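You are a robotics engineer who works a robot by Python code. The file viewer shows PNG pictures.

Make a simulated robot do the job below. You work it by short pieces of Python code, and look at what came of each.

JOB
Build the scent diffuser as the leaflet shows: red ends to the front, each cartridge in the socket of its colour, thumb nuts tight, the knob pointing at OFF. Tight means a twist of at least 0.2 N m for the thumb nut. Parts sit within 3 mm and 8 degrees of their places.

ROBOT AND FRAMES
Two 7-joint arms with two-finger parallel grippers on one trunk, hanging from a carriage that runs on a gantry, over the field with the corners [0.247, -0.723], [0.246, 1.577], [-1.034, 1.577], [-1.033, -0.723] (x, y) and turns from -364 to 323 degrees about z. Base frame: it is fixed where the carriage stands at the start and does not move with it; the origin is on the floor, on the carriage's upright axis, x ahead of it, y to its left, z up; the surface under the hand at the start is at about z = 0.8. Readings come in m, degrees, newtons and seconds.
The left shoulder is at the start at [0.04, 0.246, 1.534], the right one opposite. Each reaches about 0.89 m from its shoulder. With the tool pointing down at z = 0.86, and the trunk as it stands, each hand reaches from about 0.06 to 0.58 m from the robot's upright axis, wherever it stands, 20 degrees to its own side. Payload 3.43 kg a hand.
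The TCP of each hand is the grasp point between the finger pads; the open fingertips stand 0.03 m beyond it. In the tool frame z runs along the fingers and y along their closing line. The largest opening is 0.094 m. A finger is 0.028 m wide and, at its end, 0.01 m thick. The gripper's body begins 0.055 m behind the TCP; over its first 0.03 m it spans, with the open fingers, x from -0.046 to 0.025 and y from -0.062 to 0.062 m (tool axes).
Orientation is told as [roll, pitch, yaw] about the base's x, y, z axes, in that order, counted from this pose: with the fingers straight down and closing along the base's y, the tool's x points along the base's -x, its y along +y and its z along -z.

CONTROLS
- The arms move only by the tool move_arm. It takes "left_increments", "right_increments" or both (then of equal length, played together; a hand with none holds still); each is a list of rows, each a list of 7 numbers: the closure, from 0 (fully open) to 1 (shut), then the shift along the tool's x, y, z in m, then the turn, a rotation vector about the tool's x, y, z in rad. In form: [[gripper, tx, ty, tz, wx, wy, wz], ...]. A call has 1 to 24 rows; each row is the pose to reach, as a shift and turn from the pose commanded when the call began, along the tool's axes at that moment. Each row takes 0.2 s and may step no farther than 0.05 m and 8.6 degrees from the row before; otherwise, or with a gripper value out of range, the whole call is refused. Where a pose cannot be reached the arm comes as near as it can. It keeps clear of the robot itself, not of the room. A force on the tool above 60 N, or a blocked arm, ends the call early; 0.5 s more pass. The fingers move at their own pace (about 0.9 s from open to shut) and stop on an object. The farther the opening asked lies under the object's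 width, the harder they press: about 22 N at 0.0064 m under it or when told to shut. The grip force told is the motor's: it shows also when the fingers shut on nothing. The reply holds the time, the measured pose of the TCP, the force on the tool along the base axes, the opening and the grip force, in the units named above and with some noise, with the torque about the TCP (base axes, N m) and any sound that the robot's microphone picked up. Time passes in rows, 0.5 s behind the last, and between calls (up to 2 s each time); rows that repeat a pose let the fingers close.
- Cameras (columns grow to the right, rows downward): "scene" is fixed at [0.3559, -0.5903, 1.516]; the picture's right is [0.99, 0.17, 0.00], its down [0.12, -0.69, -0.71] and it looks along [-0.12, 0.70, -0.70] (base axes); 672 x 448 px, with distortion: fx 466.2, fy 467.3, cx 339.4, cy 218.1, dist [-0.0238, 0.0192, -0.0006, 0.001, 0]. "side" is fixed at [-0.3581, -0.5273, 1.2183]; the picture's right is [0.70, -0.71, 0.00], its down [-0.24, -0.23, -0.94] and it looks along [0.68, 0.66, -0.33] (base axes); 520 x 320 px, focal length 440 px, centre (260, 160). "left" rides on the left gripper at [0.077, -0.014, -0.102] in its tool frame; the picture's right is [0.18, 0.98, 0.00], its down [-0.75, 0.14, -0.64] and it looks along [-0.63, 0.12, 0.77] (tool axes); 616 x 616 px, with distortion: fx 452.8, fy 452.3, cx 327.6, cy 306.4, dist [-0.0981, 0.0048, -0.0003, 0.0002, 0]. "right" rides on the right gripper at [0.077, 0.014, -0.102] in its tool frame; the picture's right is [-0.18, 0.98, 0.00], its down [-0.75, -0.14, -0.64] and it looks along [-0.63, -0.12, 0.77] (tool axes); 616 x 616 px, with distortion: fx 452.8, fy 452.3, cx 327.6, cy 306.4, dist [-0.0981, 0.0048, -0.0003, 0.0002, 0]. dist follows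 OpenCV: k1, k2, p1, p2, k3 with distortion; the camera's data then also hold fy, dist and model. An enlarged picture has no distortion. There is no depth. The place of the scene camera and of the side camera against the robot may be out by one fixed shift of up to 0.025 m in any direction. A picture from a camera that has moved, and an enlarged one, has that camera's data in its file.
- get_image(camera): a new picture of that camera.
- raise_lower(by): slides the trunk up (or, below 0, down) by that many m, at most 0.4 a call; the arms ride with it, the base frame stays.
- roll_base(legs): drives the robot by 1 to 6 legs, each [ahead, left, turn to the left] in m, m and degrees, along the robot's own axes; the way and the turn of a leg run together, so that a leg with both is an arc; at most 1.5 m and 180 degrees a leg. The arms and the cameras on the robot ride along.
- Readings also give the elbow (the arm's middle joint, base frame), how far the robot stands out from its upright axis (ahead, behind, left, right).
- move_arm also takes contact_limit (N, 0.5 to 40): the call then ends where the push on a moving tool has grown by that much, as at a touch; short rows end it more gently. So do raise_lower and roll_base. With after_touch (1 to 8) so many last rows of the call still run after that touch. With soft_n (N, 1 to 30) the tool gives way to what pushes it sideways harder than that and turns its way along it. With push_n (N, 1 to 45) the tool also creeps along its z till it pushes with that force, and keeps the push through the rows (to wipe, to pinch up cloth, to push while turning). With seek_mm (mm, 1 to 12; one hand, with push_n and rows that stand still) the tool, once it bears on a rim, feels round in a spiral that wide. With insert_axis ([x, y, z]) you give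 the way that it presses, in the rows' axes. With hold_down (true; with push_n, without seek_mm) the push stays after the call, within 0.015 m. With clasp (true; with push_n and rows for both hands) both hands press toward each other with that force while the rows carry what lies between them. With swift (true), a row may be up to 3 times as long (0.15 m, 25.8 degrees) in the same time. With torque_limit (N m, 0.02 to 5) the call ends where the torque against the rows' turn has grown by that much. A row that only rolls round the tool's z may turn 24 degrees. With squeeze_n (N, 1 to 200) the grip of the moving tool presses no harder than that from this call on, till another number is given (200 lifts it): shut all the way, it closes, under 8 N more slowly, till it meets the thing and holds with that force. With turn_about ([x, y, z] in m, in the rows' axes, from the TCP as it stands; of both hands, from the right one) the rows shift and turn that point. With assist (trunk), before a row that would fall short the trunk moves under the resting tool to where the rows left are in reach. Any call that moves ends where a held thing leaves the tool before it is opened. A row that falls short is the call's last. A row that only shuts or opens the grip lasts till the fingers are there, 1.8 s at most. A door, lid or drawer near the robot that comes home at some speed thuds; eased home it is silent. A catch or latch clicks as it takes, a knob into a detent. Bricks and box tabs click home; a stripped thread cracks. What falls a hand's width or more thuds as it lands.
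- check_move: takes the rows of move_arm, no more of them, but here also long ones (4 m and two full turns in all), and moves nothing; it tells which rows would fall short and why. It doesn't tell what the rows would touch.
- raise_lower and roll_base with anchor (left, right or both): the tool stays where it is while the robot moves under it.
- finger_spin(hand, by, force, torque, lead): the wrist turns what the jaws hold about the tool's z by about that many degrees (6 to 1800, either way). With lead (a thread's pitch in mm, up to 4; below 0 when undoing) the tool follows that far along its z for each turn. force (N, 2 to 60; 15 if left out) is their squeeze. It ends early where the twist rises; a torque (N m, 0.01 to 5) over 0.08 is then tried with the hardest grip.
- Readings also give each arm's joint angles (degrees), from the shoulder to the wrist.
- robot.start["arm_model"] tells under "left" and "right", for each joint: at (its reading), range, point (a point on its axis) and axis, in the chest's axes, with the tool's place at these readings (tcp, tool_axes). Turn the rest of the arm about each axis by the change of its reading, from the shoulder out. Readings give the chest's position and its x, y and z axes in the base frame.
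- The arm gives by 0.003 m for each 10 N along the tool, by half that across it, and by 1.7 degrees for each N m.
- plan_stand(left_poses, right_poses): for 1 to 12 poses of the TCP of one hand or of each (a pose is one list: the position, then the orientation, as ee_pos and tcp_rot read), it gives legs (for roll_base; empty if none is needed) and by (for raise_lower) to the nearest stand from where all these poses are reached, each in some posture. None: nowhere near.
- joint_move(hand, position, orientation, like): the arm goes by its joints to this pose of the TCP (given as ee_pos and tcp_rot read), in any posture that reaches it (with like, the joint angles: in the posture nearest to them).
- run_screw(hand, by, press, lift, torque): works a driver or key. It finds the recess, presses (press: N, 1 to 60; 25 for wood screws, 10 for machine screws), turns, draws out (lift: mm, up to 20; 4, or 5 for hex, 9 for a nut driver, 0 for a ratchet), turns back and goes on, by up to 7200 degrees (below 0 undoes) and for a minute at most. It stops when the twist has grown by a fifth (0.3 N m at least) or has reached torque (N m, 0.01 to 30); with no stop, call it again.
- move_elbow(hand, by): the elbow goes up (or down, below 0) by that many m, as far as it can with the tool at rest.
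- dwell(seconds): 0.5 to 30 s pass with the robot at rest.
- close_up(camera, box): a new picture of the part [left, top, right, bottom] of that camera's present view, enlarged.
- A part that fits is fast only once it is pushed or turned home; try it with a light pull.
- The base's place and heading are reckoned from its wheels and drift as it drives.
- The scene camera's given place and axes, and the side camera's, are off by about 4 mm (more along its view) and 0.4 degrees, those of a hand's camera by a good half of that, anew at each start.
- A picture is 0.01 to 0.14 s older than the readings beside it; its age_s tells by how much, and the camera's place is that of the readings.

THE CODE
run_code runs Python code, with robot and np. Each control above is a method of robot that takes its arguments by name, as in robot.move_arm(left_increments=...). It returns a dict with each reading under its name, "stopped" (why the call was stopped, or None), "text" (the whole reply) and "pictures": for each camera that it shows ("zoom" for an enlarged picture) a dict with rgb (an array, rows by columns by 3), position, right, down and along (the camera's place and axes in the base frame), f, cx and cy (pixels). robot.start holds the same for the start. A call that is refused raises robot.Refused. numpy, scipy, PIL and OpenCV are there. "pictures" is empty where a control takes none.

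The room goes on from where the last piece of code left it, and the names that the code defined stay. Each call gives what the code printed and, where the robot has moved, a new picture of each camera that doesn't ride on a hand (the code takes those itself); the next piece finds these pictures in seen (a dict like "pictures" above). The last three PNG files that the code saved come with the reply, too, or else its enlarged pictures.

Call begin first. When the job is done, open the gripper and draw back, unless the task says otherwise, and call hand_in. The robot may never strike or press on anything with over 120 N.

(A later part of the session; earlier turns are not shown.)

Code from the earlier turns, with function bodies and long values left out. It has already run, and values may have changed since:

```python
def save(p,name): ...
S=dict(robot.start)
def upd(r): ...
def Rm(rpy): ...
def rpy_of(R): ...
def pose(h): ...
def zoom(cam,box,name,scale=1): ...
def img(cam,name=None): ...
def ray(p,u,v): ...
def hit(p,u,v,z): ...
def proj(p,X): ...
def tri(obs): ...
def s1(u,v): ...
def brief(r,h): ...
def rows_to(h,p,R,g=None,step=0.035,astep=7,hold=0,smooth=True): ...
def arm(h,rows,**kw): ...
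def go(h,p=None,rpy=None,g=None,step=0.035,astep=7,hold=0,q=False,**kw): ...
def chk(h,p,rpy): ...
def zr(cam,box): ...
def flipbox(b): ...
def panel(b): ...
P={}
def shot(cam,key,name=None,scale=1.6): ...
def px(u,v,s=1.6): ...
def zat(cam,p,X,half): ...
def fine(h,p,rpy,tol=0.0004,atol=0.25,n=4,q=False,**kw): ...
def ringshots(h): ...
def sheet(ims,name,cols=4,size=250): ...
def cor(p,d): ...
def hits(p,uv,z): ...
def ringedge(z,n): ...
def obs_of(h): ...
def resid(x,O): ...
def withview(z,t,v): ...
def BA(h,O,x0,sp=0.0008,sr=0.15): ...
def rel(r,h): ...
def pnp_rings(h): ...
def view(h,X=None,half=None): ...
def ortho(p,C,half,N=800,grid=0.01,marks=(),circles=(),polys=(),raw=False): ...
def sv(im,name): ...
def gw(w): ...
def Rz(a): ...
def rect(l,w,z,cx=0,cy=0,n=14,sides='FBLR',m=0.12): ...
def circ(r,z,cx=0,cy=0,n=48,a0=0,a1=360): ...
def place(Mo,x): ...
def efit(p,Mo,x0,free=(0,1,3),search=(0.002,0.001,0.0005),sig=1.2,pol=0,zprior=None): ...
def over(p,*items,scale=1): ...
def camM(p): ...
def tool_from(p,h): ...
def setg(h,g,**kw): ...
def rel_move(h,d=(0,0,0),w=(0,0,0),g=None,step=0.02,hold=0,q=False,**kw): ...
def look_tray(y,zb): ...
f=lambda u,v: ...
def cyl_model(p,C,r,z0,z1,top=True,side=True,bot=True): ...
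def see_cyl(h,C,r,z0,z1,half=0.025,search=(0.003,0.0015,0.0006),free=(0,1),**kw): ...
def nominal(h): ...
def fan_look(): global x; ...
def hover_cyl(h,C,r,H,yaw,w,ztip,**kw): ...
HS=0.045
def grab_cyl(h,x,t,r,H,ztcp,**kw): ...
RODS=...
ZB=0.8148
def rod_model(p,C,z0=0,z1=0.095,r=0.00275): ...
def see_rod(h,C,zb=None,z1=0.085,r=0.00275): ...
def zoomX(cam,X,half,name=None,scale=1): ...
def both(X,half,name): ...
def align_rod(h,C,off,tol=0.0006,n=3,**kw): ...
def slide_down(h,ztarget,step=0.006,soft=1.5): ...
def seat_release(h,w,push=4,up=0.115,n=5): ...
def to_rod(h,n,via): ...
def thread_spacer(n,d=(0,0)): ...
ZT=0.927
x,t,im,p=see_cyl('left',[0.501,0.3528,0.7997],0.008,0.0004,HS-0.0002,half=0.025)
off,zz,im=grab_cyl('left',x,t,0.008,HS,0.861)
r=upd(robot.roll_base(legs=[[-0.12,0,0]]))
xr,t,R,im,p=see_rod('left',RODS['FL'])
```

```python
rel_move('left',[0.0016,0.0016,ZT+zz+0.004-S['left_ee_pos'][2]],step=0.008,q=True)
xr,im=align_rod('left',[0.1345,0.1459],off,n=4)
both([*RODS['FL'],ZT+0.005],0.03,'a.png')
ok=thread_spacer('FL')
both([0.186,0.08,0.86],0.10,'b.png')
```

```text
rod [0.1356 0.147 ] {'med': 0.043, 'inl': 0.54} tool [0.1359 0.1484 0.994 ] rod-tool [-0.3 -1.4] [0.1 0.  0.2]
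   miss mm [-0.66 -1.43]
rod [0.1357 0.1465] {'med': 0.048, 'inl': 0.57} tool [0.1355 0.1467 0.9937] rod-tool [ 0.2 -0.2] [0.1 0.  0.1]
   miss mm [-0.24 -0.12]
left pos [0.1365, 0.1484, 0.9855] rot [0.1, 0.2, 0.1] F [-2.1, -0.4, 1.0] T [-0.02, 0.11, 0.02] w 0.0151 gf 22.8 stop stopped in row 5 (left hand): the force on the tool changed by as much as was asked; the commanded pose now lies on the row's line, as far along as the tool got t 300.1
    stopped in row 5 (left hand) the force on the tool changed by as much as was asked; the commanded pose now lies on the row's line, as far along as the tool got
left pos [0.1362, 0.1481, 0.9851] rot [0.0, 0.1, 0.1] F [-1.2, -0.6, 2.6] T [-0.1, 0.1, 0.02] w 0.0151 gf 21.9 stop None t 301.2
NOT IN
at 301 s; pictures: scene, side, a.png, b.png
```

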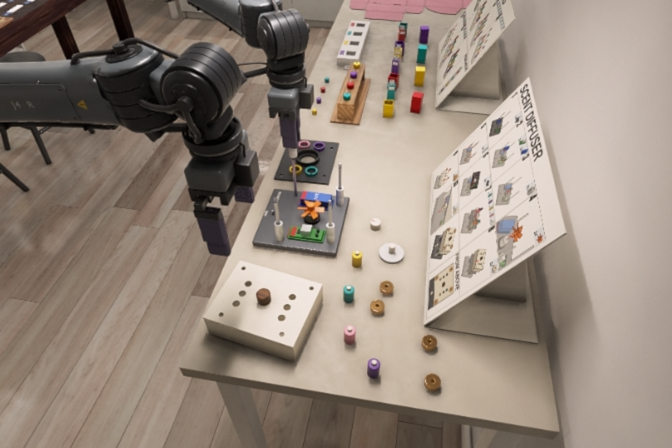

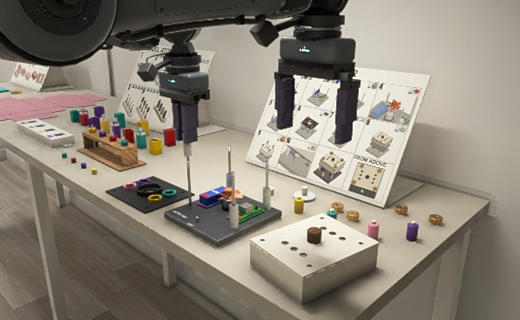

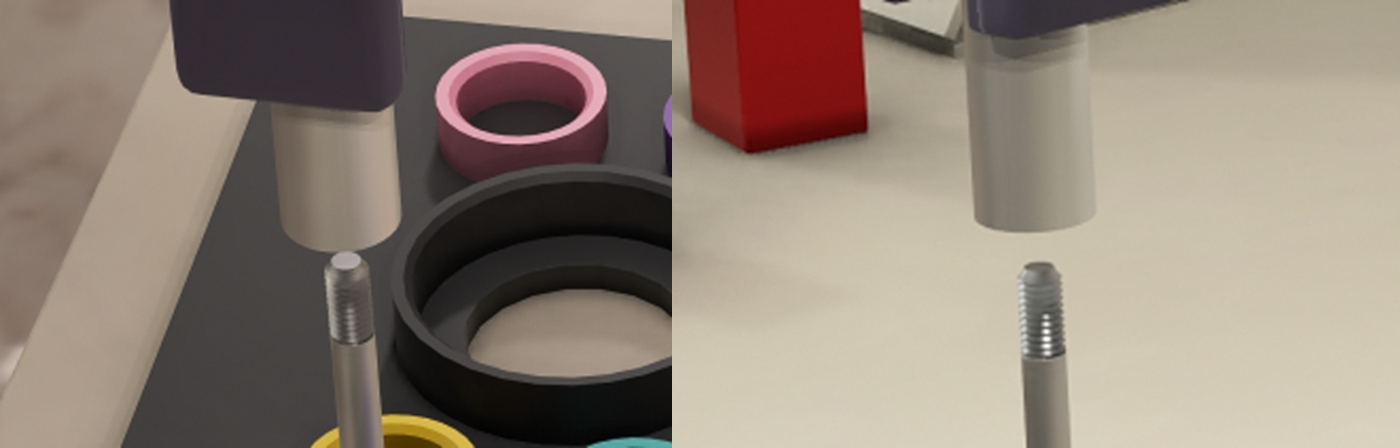

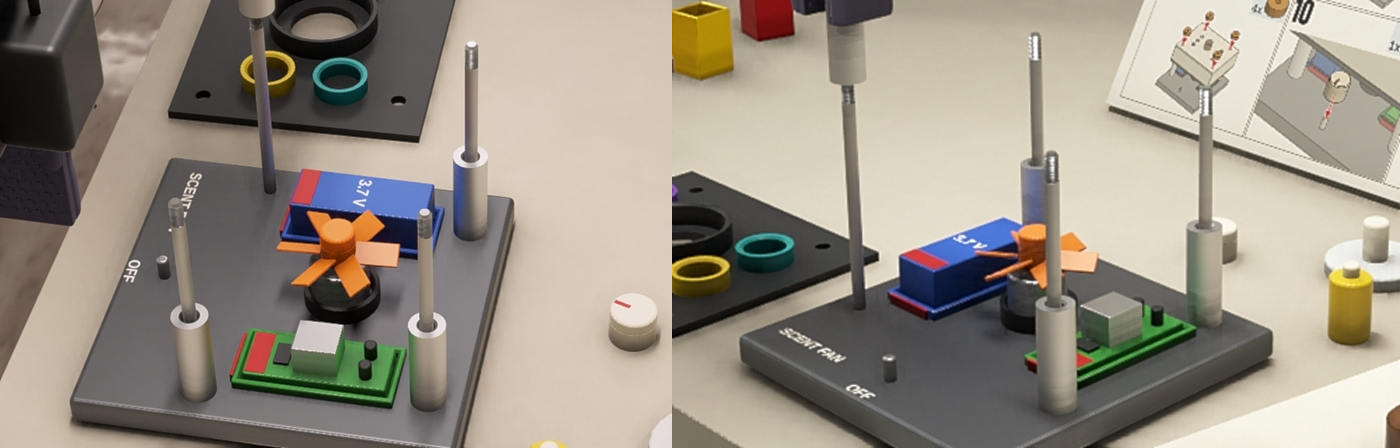

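```python
rel_move('left',[-0.0008,-0.0007,0.0003],hold=2); print(S['left_mean force'])
r=arm('left',[[1,0,0,0,0,0,0]]*6,push_n=3,soft_n=1.0); brief(r,'left')
both([*RODS['FL'],ZT+0.005],0.03,'a.png')
```

```text
left pos [0.1361, 0.148, 0.985] rot [0.0, 0.1, 0.1] F [-0.7, -0.8, 2.1] T [-0.04, 0.05, 0.0] w 0.0151 gf 21.9 stop None t 301.9
[-0.65, -0.21, 1.94]
left pos [0.1355, 0.1494, 0.9801] rot [0.2, 0.0, 0.1] F [-0.2, -0.8, -0.3] T [-0.05, 0.01, 0.0] w 0.0151 gf 22.2 stop None t 303.5
at 303 s; pictures: scene, side, a.png
```

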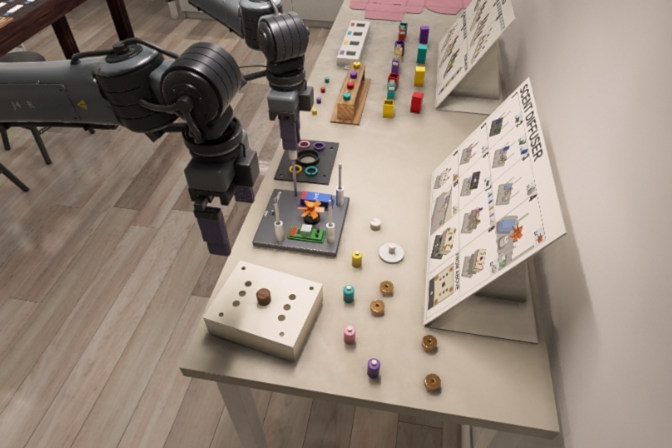

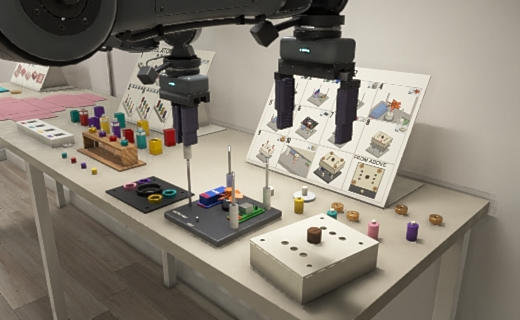

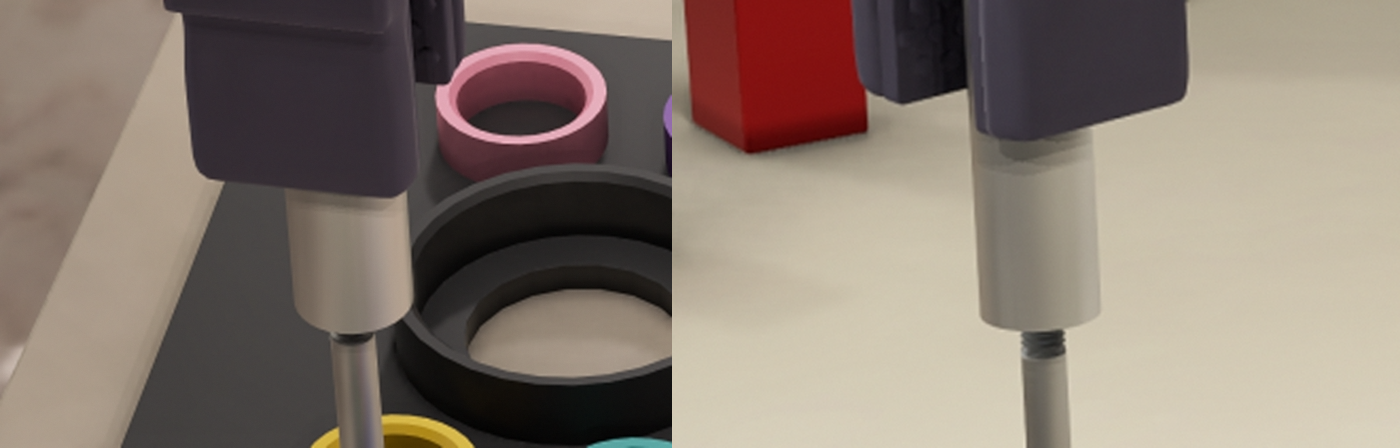

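```python
r=slide_down('left',ZB+zz+0.003)
if S['left_ee_pos'][2]<ZB+zz+0.006:
    seat_release('left',0.030)
    both([0.186,0.08,0.86],0.10,'a.png')
    go('left',[0.135,0.29,0.99],[0,0,0],g=gw(0.094),q=True)
    go('left',[0.135,0.29,0.96],[0,0,0],q=True)
    p=view('left',[0.13,0.29,0.805],0.085); P['d1']=p
    sv(ortho(p,[0.13,0.29,0.8037],0.09,N=1000),'b.png')
    zoom('scene',[268,130,348,190],'c.png',1.5)
```

```text
left pos [0.1367, 0.1488, 0.9444] rot [0.2, 0.1, 0.0] F [-2.4, -0.4, 0.2] T [0.01, 0.06, 0.0] w 0.0151 gf 22.0 stop None t 305.1
left pos [0.1357, 0.1473, 0.9088] rot [0.2, 0.1, 0.1] F [-1.9, -1.8, 0.3] T [-0.05, 0.04, -0.03] w 0.0151 gf 21.8 stop None t 306.9
left pos [0.1358, 0.1478, 0.8777] rot [0.2, 0.1, 0.1] F [-2.3, 0.6, 0.3] T [-0.01, 0.05, -0.02] w 0.0151 gf 21.9 stop None t 308.5
left pos [0.136, 0.1487, 0.876] rot [0.1, -0.1, 0.1] F [-0.2, -0.8, 2.0] T [-0.06, -0.01, 0.0] w 0.0151 gf 21.4 stop None t 309.8
left pos [0.1327, 0.1488, 0.9919] rot [0.1, -0.1, -0.3] F [-0.5, 0.5, -0.2] T [0.0, 0.03, 0.01] w 0.0298 gf 0.1 stop None t 314.0
at 316 s; pictures: scene, side, a.png, b.png, c.png
```

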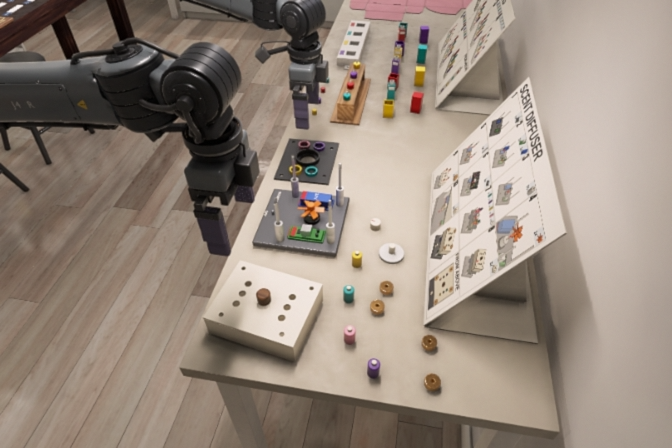

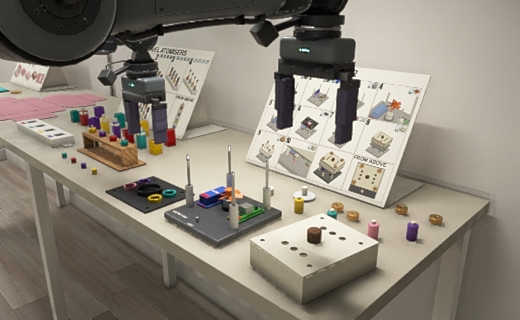

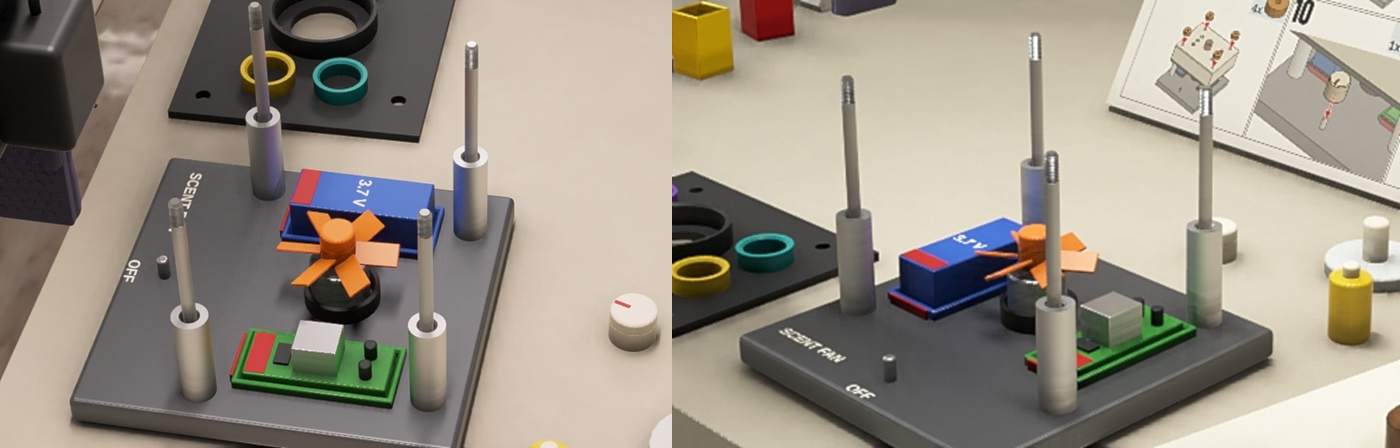

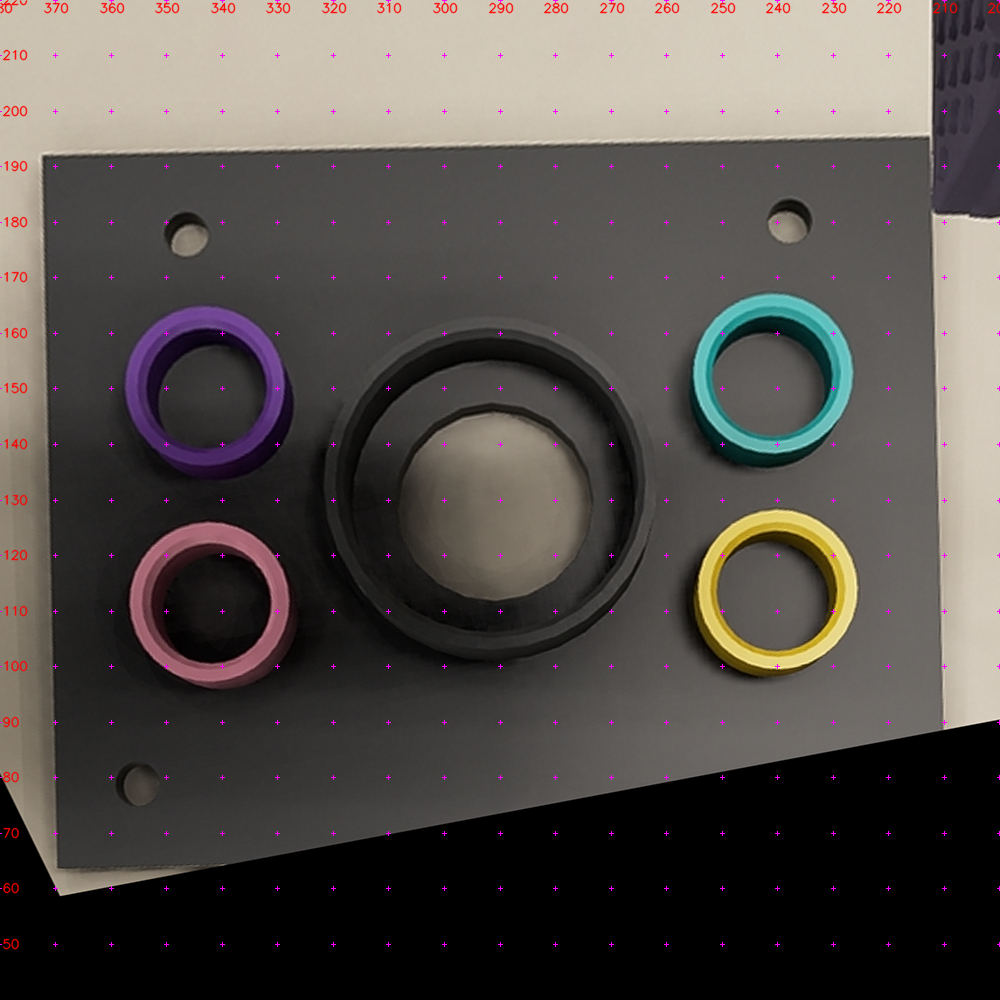

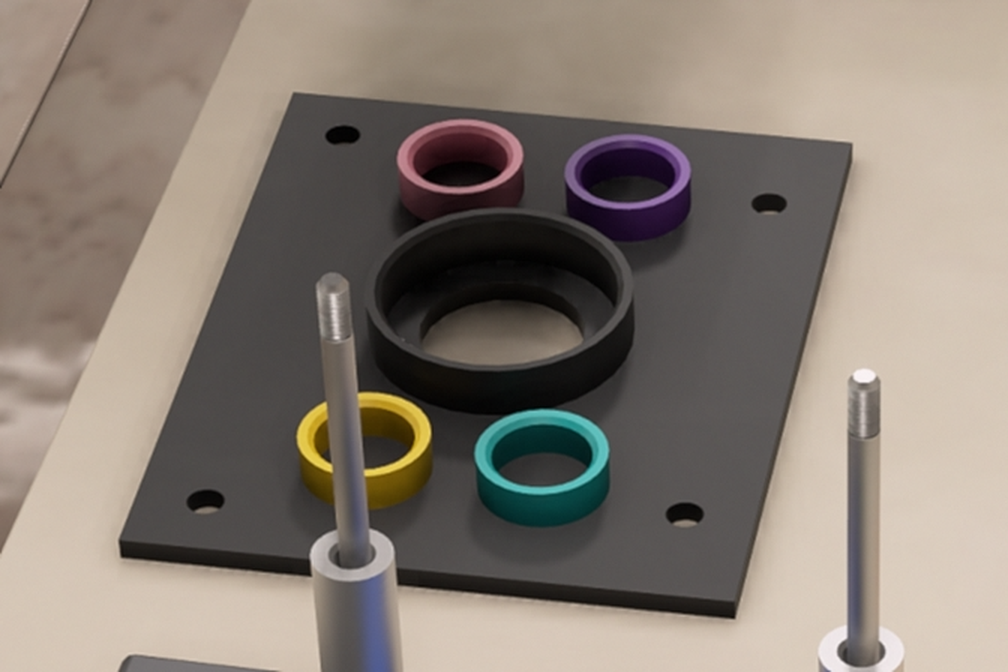

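```python
go('left',[0.15,0.25,1.0],[0,0,-45],q=True)
def tips(h,keys=RODS,zt=None,name='a.png'):
    zt=ZT if zt is None else zt; ims=[]; out={}
    p0=img(h)
    for n in keys:
        X=np.r_[RODS[n],zt]; u,v=proj(p0,X)[0]
        if not(10<u<606 and 10<v<330): continue
        p=view(h,X,0.012); x,i=efit(p,circ(0.00175,0,n=30),[*X,0],free=(0,1),search=(0.002,0.001,0.0004))
        x2,i2=efit(p,circ(0.00175,0,n=30),x,free=(0,1),search=(0.0004,))
        out[n]=(x2[:2],p); print(n,np.round(x2[:2]*1e3,2),i2)
        ims.append(ortho(p,X,0.006,N=300,grid=0.002,circles=[(*x2[:2],0.00175)]))
    return out,ims
TIP=[]; allims=[]
for q_ in ([0.186,0.125,1.05],[0.20,0.11,1.06]):
    go('left',q_,[0,0,-90],hold=1)
    o,ims=tips('left'); TIP.append(o); allims+=ims
sheet(allims,'a.png',cols=4,size=300); sv(img('left')['rgb'],'b.png')
```

```text
left pos [0.1848, 0.1238, 1.0497] rot [0.0, 0.0, -90.2] F [0.4, 0.6, 0.3] T [0.01, 0.0, 0.03] w 0.0939 gf 0.0 stop None t 320.1
FL [137.02 147.34] {'med': 0.163, 'inl': 0.53}
FR [137.06  17.17] {'med': 0.119, 'inl': 0.57}
BL [235.73 136.01] {'med': 0.125, 'inl': 0.4}
BR [235.43  27.97] {'med': 0.149, 'inl': 0.5}
left pos [0.2014, 0.1112, 1.0587] rot [0.0, -0.1, -90.0] F [-0.1, 0.2, 0.3] T [0.0, -0.02, 0.0] w 0.0939 gf 0.0 stop None t 320.7
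FL [137.36 146.8 ] {'med': 0.162, 'inl': 0.57}
FR [136.92  16.32] {'med': 0.111, 'inl': 0.47}
BL [235.73 135.85] {'med': 0.187, 'inl': 0.53}
BR [235.51  27.73] {'med': 0.18, 'inl': 0.47}
at 321 s; pictures: scene, side, a.png, b.png
```

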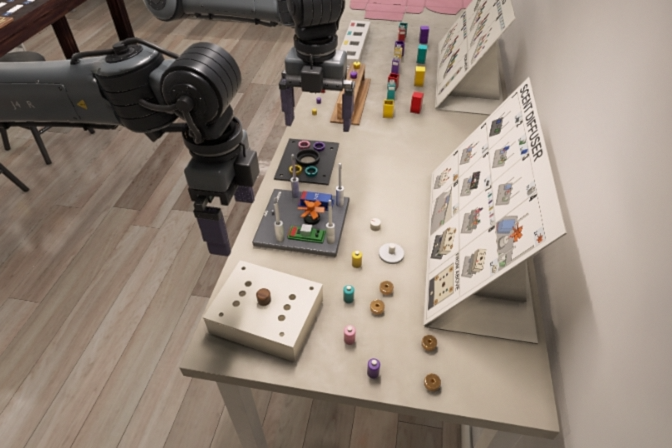

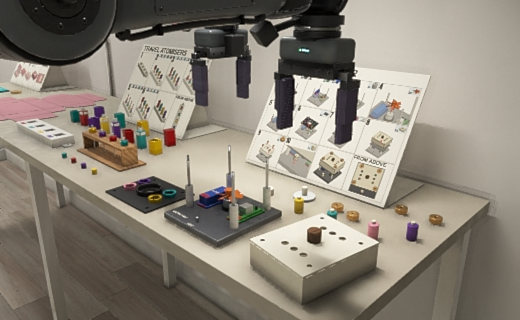

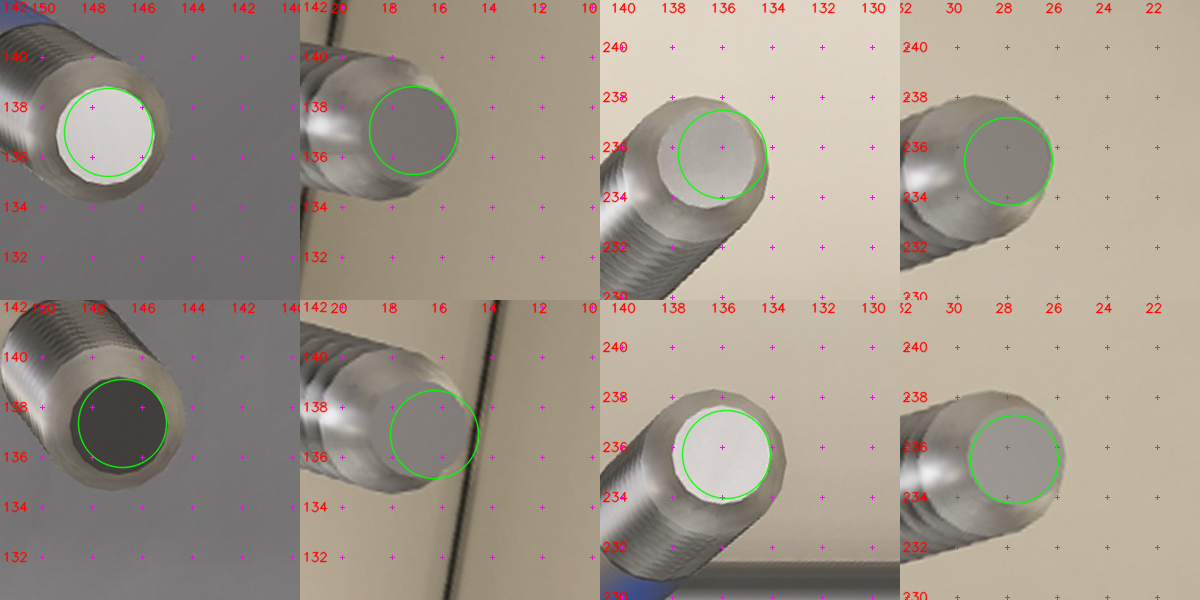

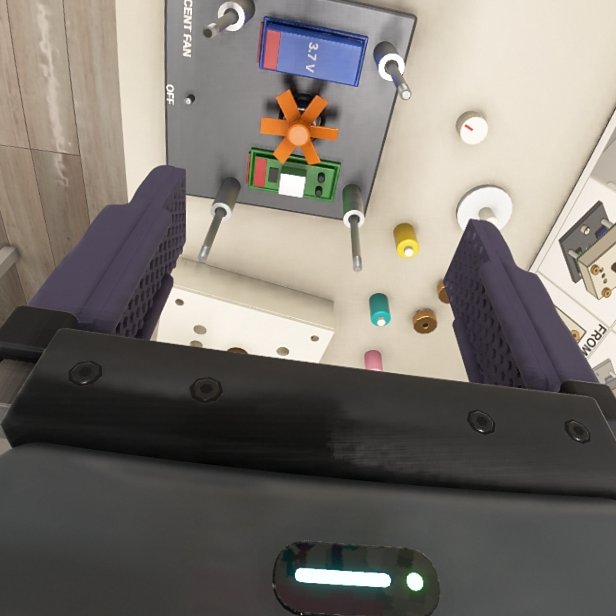

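```python
BC=np.array([0.1863,0.0821])
RODS={'FL':BC+[-0.0493,0.0651],'FR':BC+[-0.0493,-0.0651],'BL':BC+[0.0493,0.0543],'BR':BC+[0.0493,-0.0543]}
go('left',[0.13,0.29,1.03],[0,0,-88.75],g=gw(0.070),q=True)
go('left',[0.1295,0.291,0.90],[0,0,-88.75],q=True)
go('left',[0.1295,0.291,0.86],[0,0,-88.75],step=0.015)
Mdeck=np.vstack([circ(0.014,0.011,cx=a*0.019,cy=b*0.05,n=40) for a in(1,-1) for b in(1,-1)])
def see_deck(h,x0,free=(0,1,3),half=0.075):
    p=view(h,np.array(x0[:3])+[0,0.005,0.01],half); x,i=efit(p,Mdeck,x0,free=free,pol=-1,search=(0.002,0.001,0.0005)); t,R=tool_from(p,h)
    print('deck',np.round(x,4),i,'tool',np.round(t,4),'deck-tool',np.round((x[:3]-t)*1e3,1),np.round(rpy_of(R),2))
    return x,t,R,over(p,(Mdeck,x),scale=1.5),p
x,t,R,im,p=see_deck('left',[0.1295,0.291,0.7997,1.25]); sv(im,'a.png')
sv(ortho(p,[0.13,0.29,0.8107],0.07,N=800,circles=[(x[0],x[1],0.028)]),'b.png')
```

```text
left pos [0.1274, 0.2914, 0.8602] rot [-0.1, 0.0, -88.7] F [0.8, 0.0, 0.3] T [-0.01, 0.0, 0.03] w 0.0702 gf 0.1 stop None t 324.6
deck [0.1277 0.292  0.7997 0.3584] {'med': 0.253, 'inl': 0.25} tool [0.1283 0.2901 0.8602] deck-tool [ -0.6   1.9 -60.5] [-5.000e-02 -3.000e-02 -8.873e+01]
at 325 s; pictures: scene, side, a.png, b.png
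```

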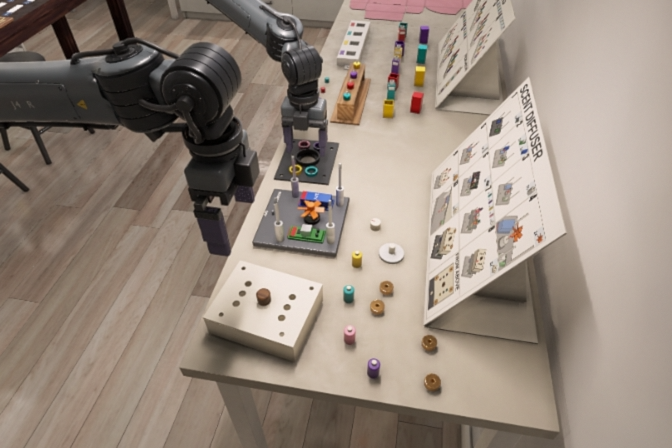

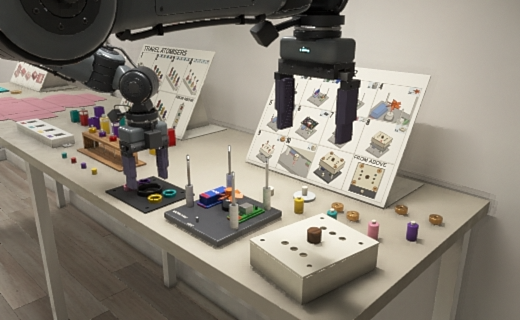

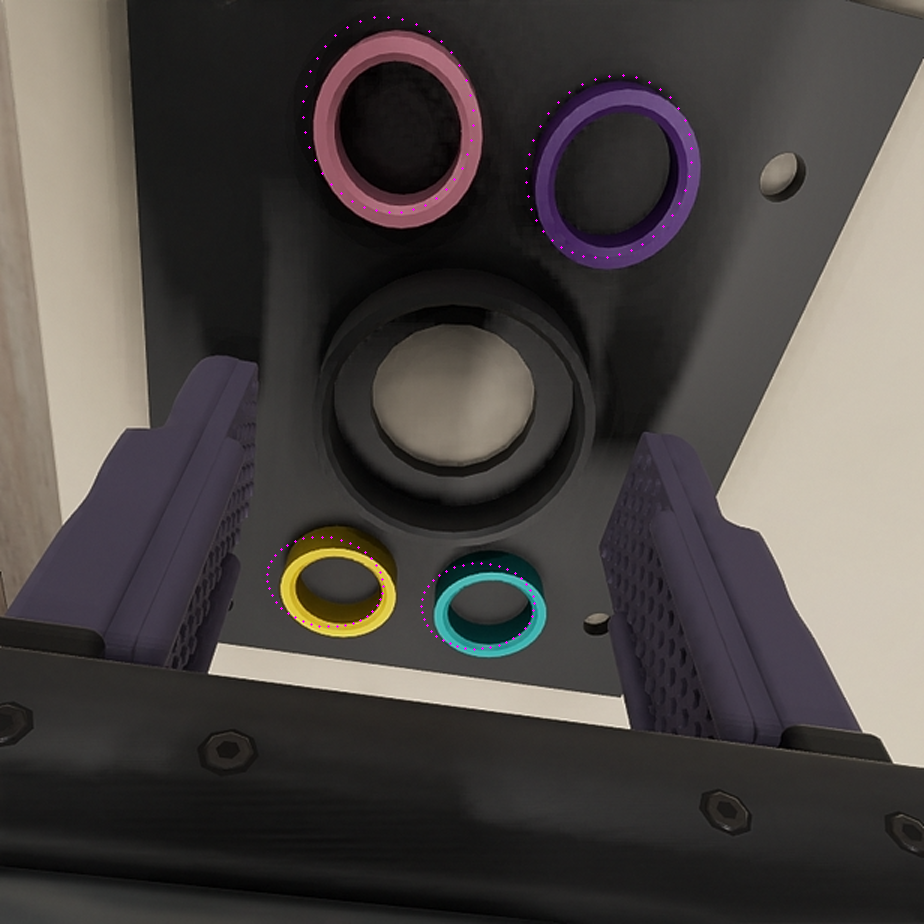

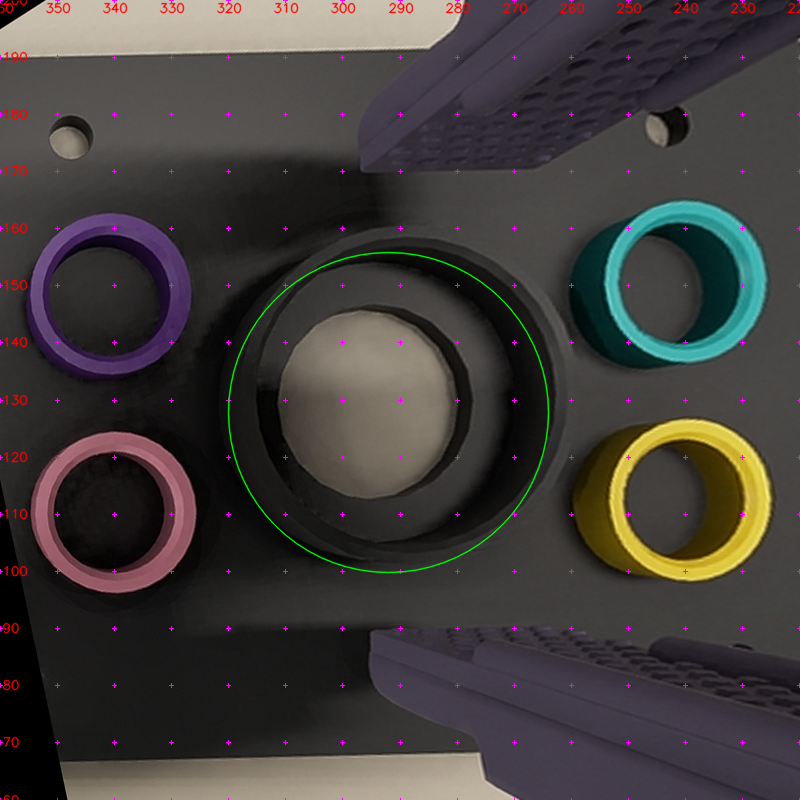

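```python
def see_deck(h,x0,free=(0,1,2,3),half=0.075,M=None):
    M=Mdeck if M is None else M
    p=view(h,np.array(x0[:3])+[0,0.005,0.01],half); x,i=efit(p,M,x0,free=(0,1,3),pol=1,search=(0.003,0.0015)); x,i=efit(p,M,x,free=free,pol=1,search=(0.001,0.0005)); t,R=tool_from(p,h)
    print('deck',np.round(x,4),i,'tool',np.round(t,4),'deck-tool',np.round((x[:3]-t)*1e3,1),np.round(rpy_of(R),2))
    return x,t,R,over(p,(M,x),scale=1.5),p
x,t,R,im,p=see_deck('left',[0.1305,0.290,0.8005,1.25]); sv(im,'a.png')
```

```text
deck [0.1304 0.2904 0.8006 1.2362] {'med': 0.008, 'inl': 0.99} tool [0.1283 0.2901 0.8602] deck-tool [  2.1   0.3 -59.7] [-5.000e-02 -3.000e-02 -8.873e+01]
at 325 s; pictures: a.png
```

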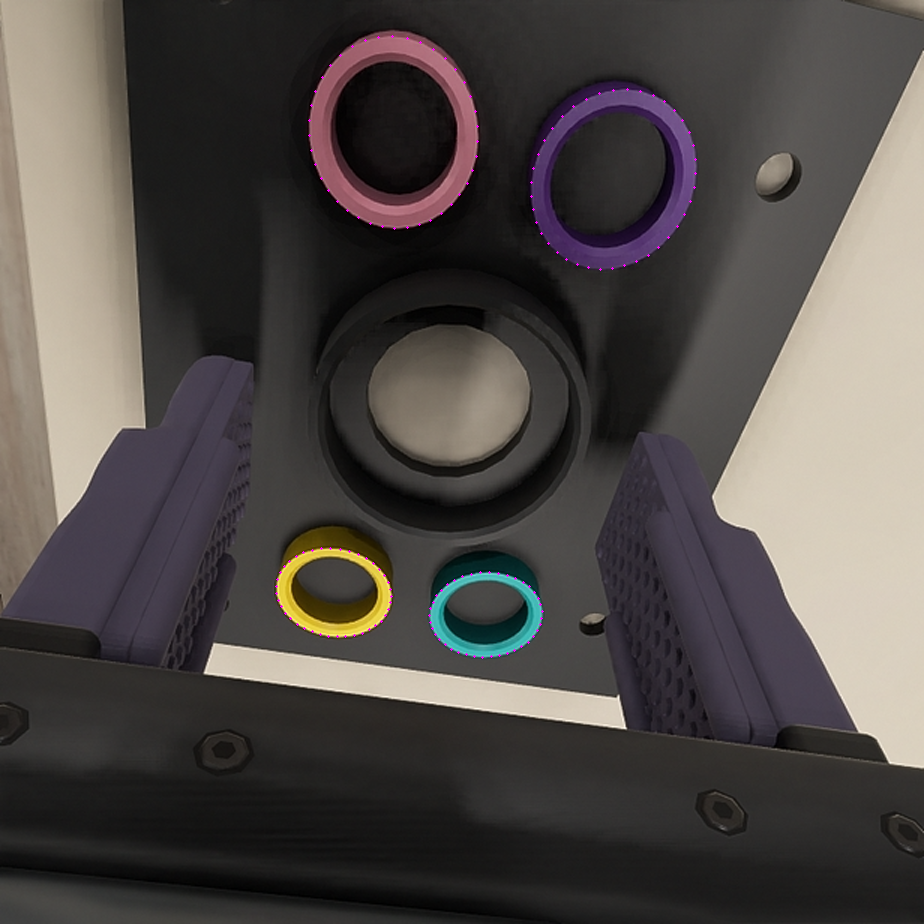

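```python
rel_move('left',[0.0021,0.0003,-0.012],step=0.006,q=True)
rel_move('left',[0,0,-0.0128],step=0.002,contact_limit=3)
x,t,R,im,p=see_deck('left',x); d=x[:3]-t; d[2]=0
if np.linalg.norm(d)>0.0008: rel_move('left',d*0.85,q=True)
r=setg('left',1.0); brief(r,'left')
x,t,R,im,p=see_deck('left',x); sv(im,'a.png')
rel_move('left',[0,0,0.02],step=0.005)
x2,t2,R2,im,p=see_deck('left',x+[0,0,0.02,0]); sv(im,'b.png')
both([0.13,0.29,0.82],0.08,'c.png')
```

```text
left pos [0.1315, 0.2912, 0.8338] rot [-0.1, 0.1, -88.7] F [-0.7, -0.9, 1.0] T [0.01, 0.0, -0.03] w 0.0701 gf 0.0 stop stopped in row 7 (left hand): the force on the tool changed by as much as was asked; the commanded pose now lies on the row's line, as far along as the tool got t 327.8
    stopped in row 7 (left hand) the force on the tool changed by as much as was asked; the commanded pose now lies on the row's line, as far along as the tool got
deck [0.1297 0.2904 0.8002 1.2117] {'med': 0.043, 'inl': 0.82} tool [0.1313 0.2909 0.8359] deck-tool [ -1.7  -0.5 -35.6] [-4.000e-02  2.000e-02 -8.873e+01]
left pos [0.1306, 0.2926, 0.8348] rot [-0.1, 0.1, -88.7] F [0.4, -0.2, 0.0] T [-0.09, 0.04, -0.07] w 0.0576 gf 22.2 stop None t 329.2
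deck [0.1293 0.2919 0.7993 1.2751] {'med': 0.022, 'inl': 0.8} tool [0.1294 0.2921 0.8349] deck-tool [ -0.   -0.2 -35.6] [-1.000e-01 -3.000e-02 -8.868e+01]
left pos [0.1291, 0.2913, 0.8548] rot [-0.1, 0.1, -88.7] F [-0.2, -0.3, -0.8] T [0.0, -0.02, -0.01] w 0.0574 gf 21.6 stop None t 330.4
deck [0.1289 0.2908 0.82   1.2802] {'med': 0.028, 'inl': 0.82} tool [0.1289 0.2911 0.8556] deck-tool [  0.   -0.3 -35.6] [ 7.000e-02 -1.900e-01 -8.867e+01]
at 330 s; pictures: scene, side, a.png, b.png, c.png
```

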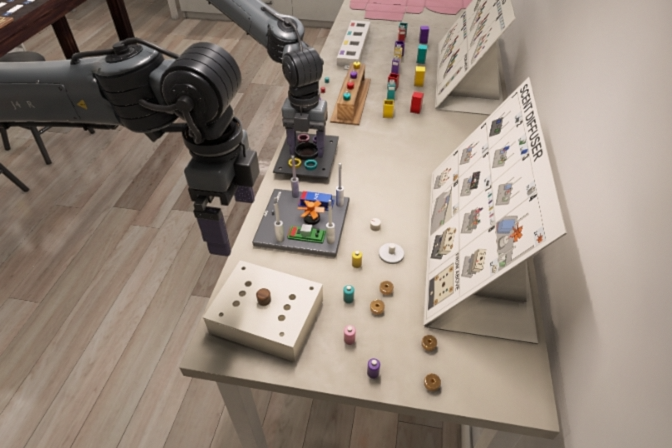

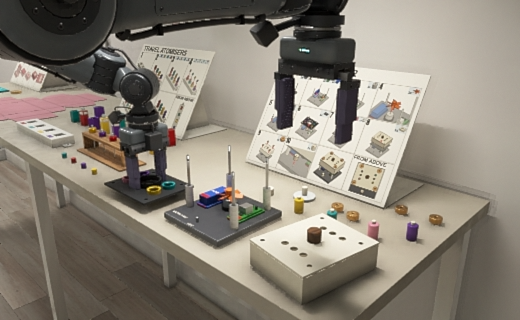

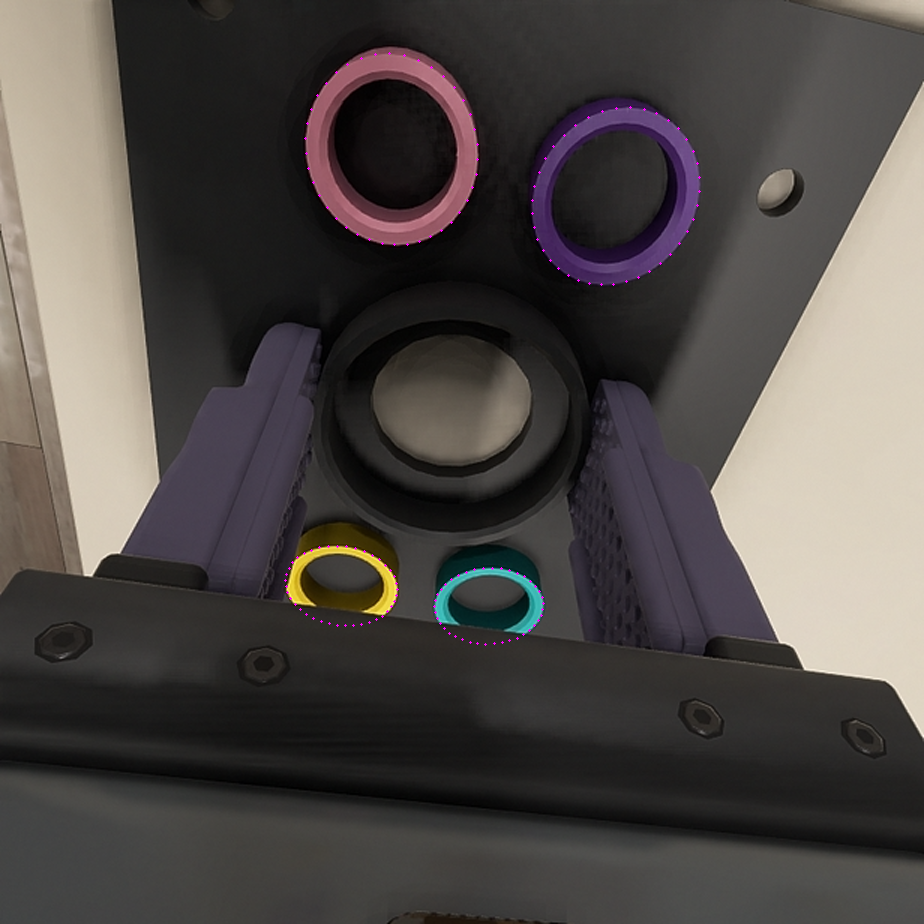

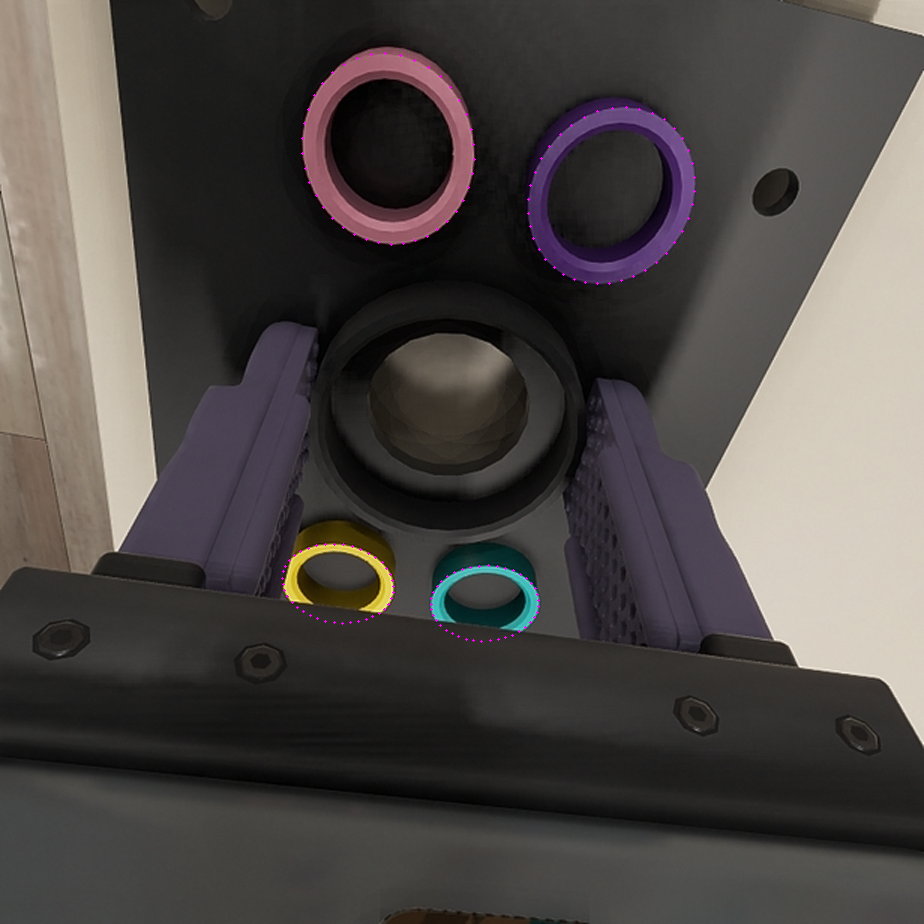

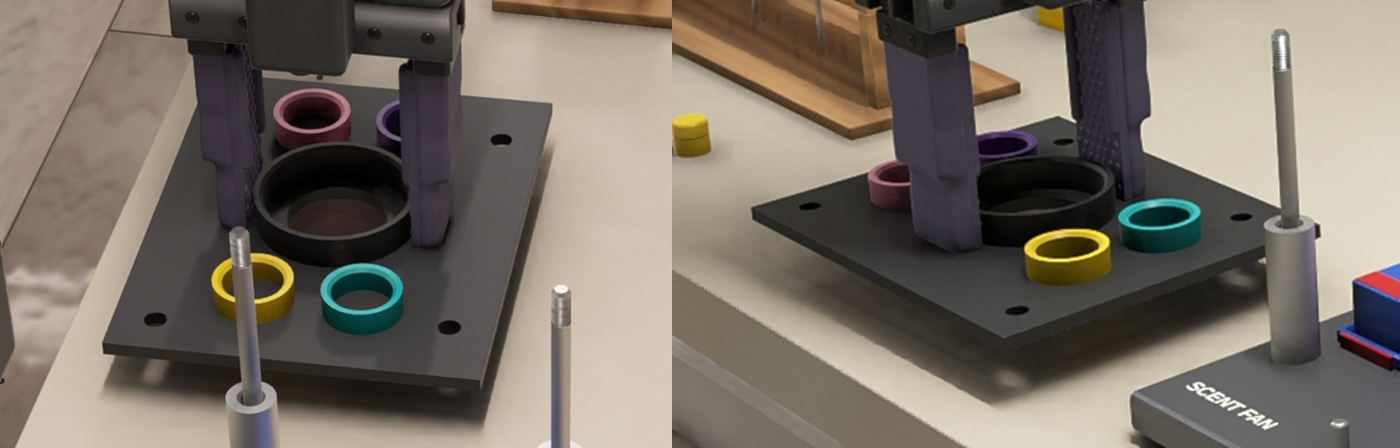

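```python
rel_move('left',[0,0,0.13],step=0.015,q=True)
go('left',[0.1863,0.0824,0.985],[0,0,-89.95],step=0.02,q=True)
go('left',[0.1863,0.0824,0.966],[0,0,-89.95],step=0.006)
def est(h):
    p=view(h); t,R=tool_from(p,h); return (t+np.array(S[h+'_ee_pos']))/2,R
t,R=est('left'); print(t,rpy_of(R))
def holes_view(name,zb):
    ims=[]
    for n in('FL','BL'):
        X=np.r_[RODS[n],zb]; p=view('left',X,0.012); ims.append(ortho(p,X,0.009,N=448,grid=0.003))
    for n in('FR','BR'):
        z=zoomX('scene',np.r_[RODS[n],zb],0.012); ims.append(z['rgb'][:,112:560])
    sheet(ims,name,cols=4,size=400)
holes_view('a.png',ZT+0.003)
both([0.186,0.08,0.92],0.08,'b.png'); sv(img('left')['rgb'],'c.png')
```

```text
left pos [0.188, 0.0835, 0.9661] rot [0.0, 0.3, -90.2] F [-0.8, 0.4, -1.1] T [-0.01, 0.0, 0.01] w 0.0574 gf 21.9 stop None t 336.4
[0.18812878 0.08266477 0.96640956] [-7.06113138e-02  4.20959097e-01 -9.00876952e+01]
at 336 s; pictures: scene, side, a.png, b.png, c.png
```

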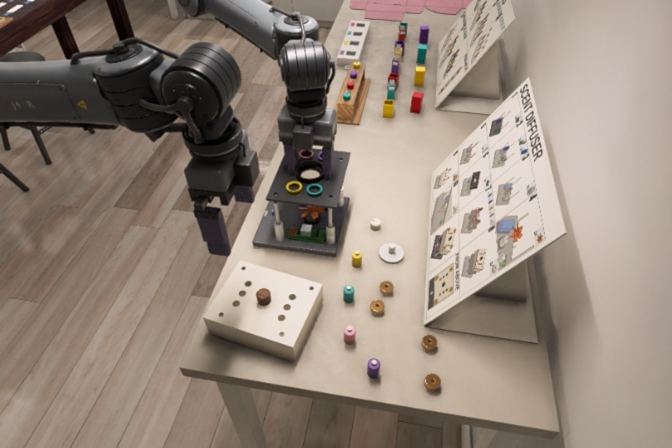

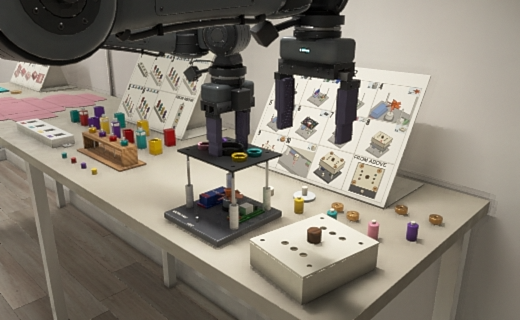

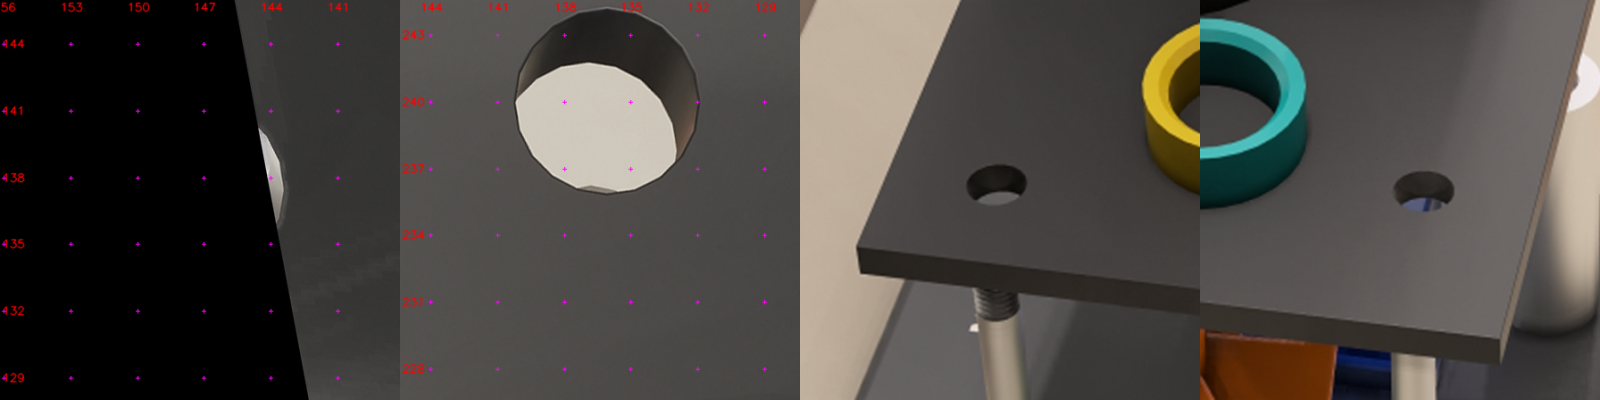

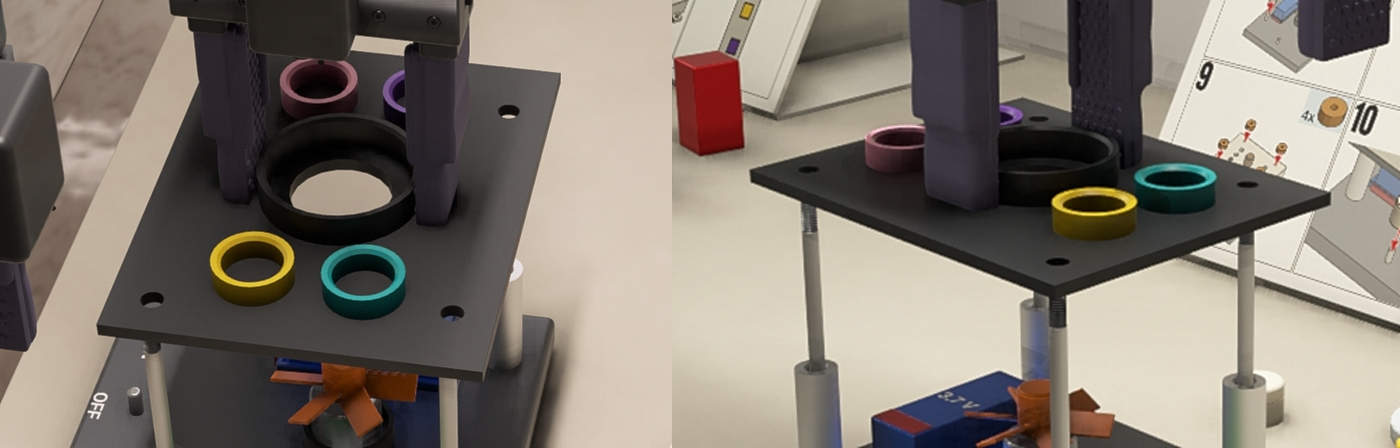

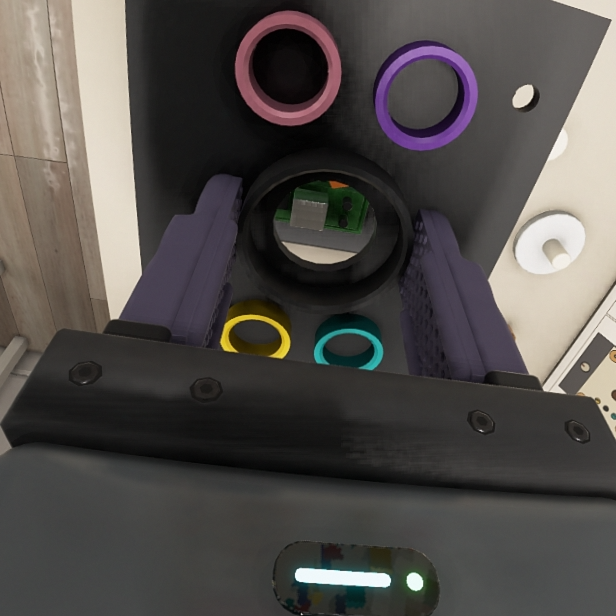

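```python
rel_move('left',[-0.0019,-0.0004,-0.001],w=[0,-0.35,0.1])
t,R=est('left'); print(t,rpy_of(R))
holes_view('a.png',ZT)
r=rel_move('left',[0,0,-0.012],step=0.0015,contact_limit=3)
t,R=est('left'); print(t,rpy_of(R))
holes_view('b.png',ZT)
both([0.186,0.08,0.92],0.08,'c.png')
```

```text
left pos [0.1873, 0.0825, 0.9656] rot [0.4, 0.5, -90.1] F [-0.2, -0.8, -1.0] T [-0.05, -0.01, -0.01] w 0.0574 gf 21.7 stop None t 337.0
[0.18710539 0.08226247 0.96546342] [  0.5392322    0.53540546 -90.11188256]
left pos [0.1875, 0.0815, 0.9535] rot [0.4, 0.5, -90.1] F [0.9, 0.5, -2.0] T [0.01, -0.05, -0.01] w 0.0574 gf 21.5 stop None t 339.1
[0.1867555  0.08122854 0.95371829] [  0.48380893   0.44151904 -90.11256098]
at 339 s; pictures: scene, side, a.png, b.png, c.png
```

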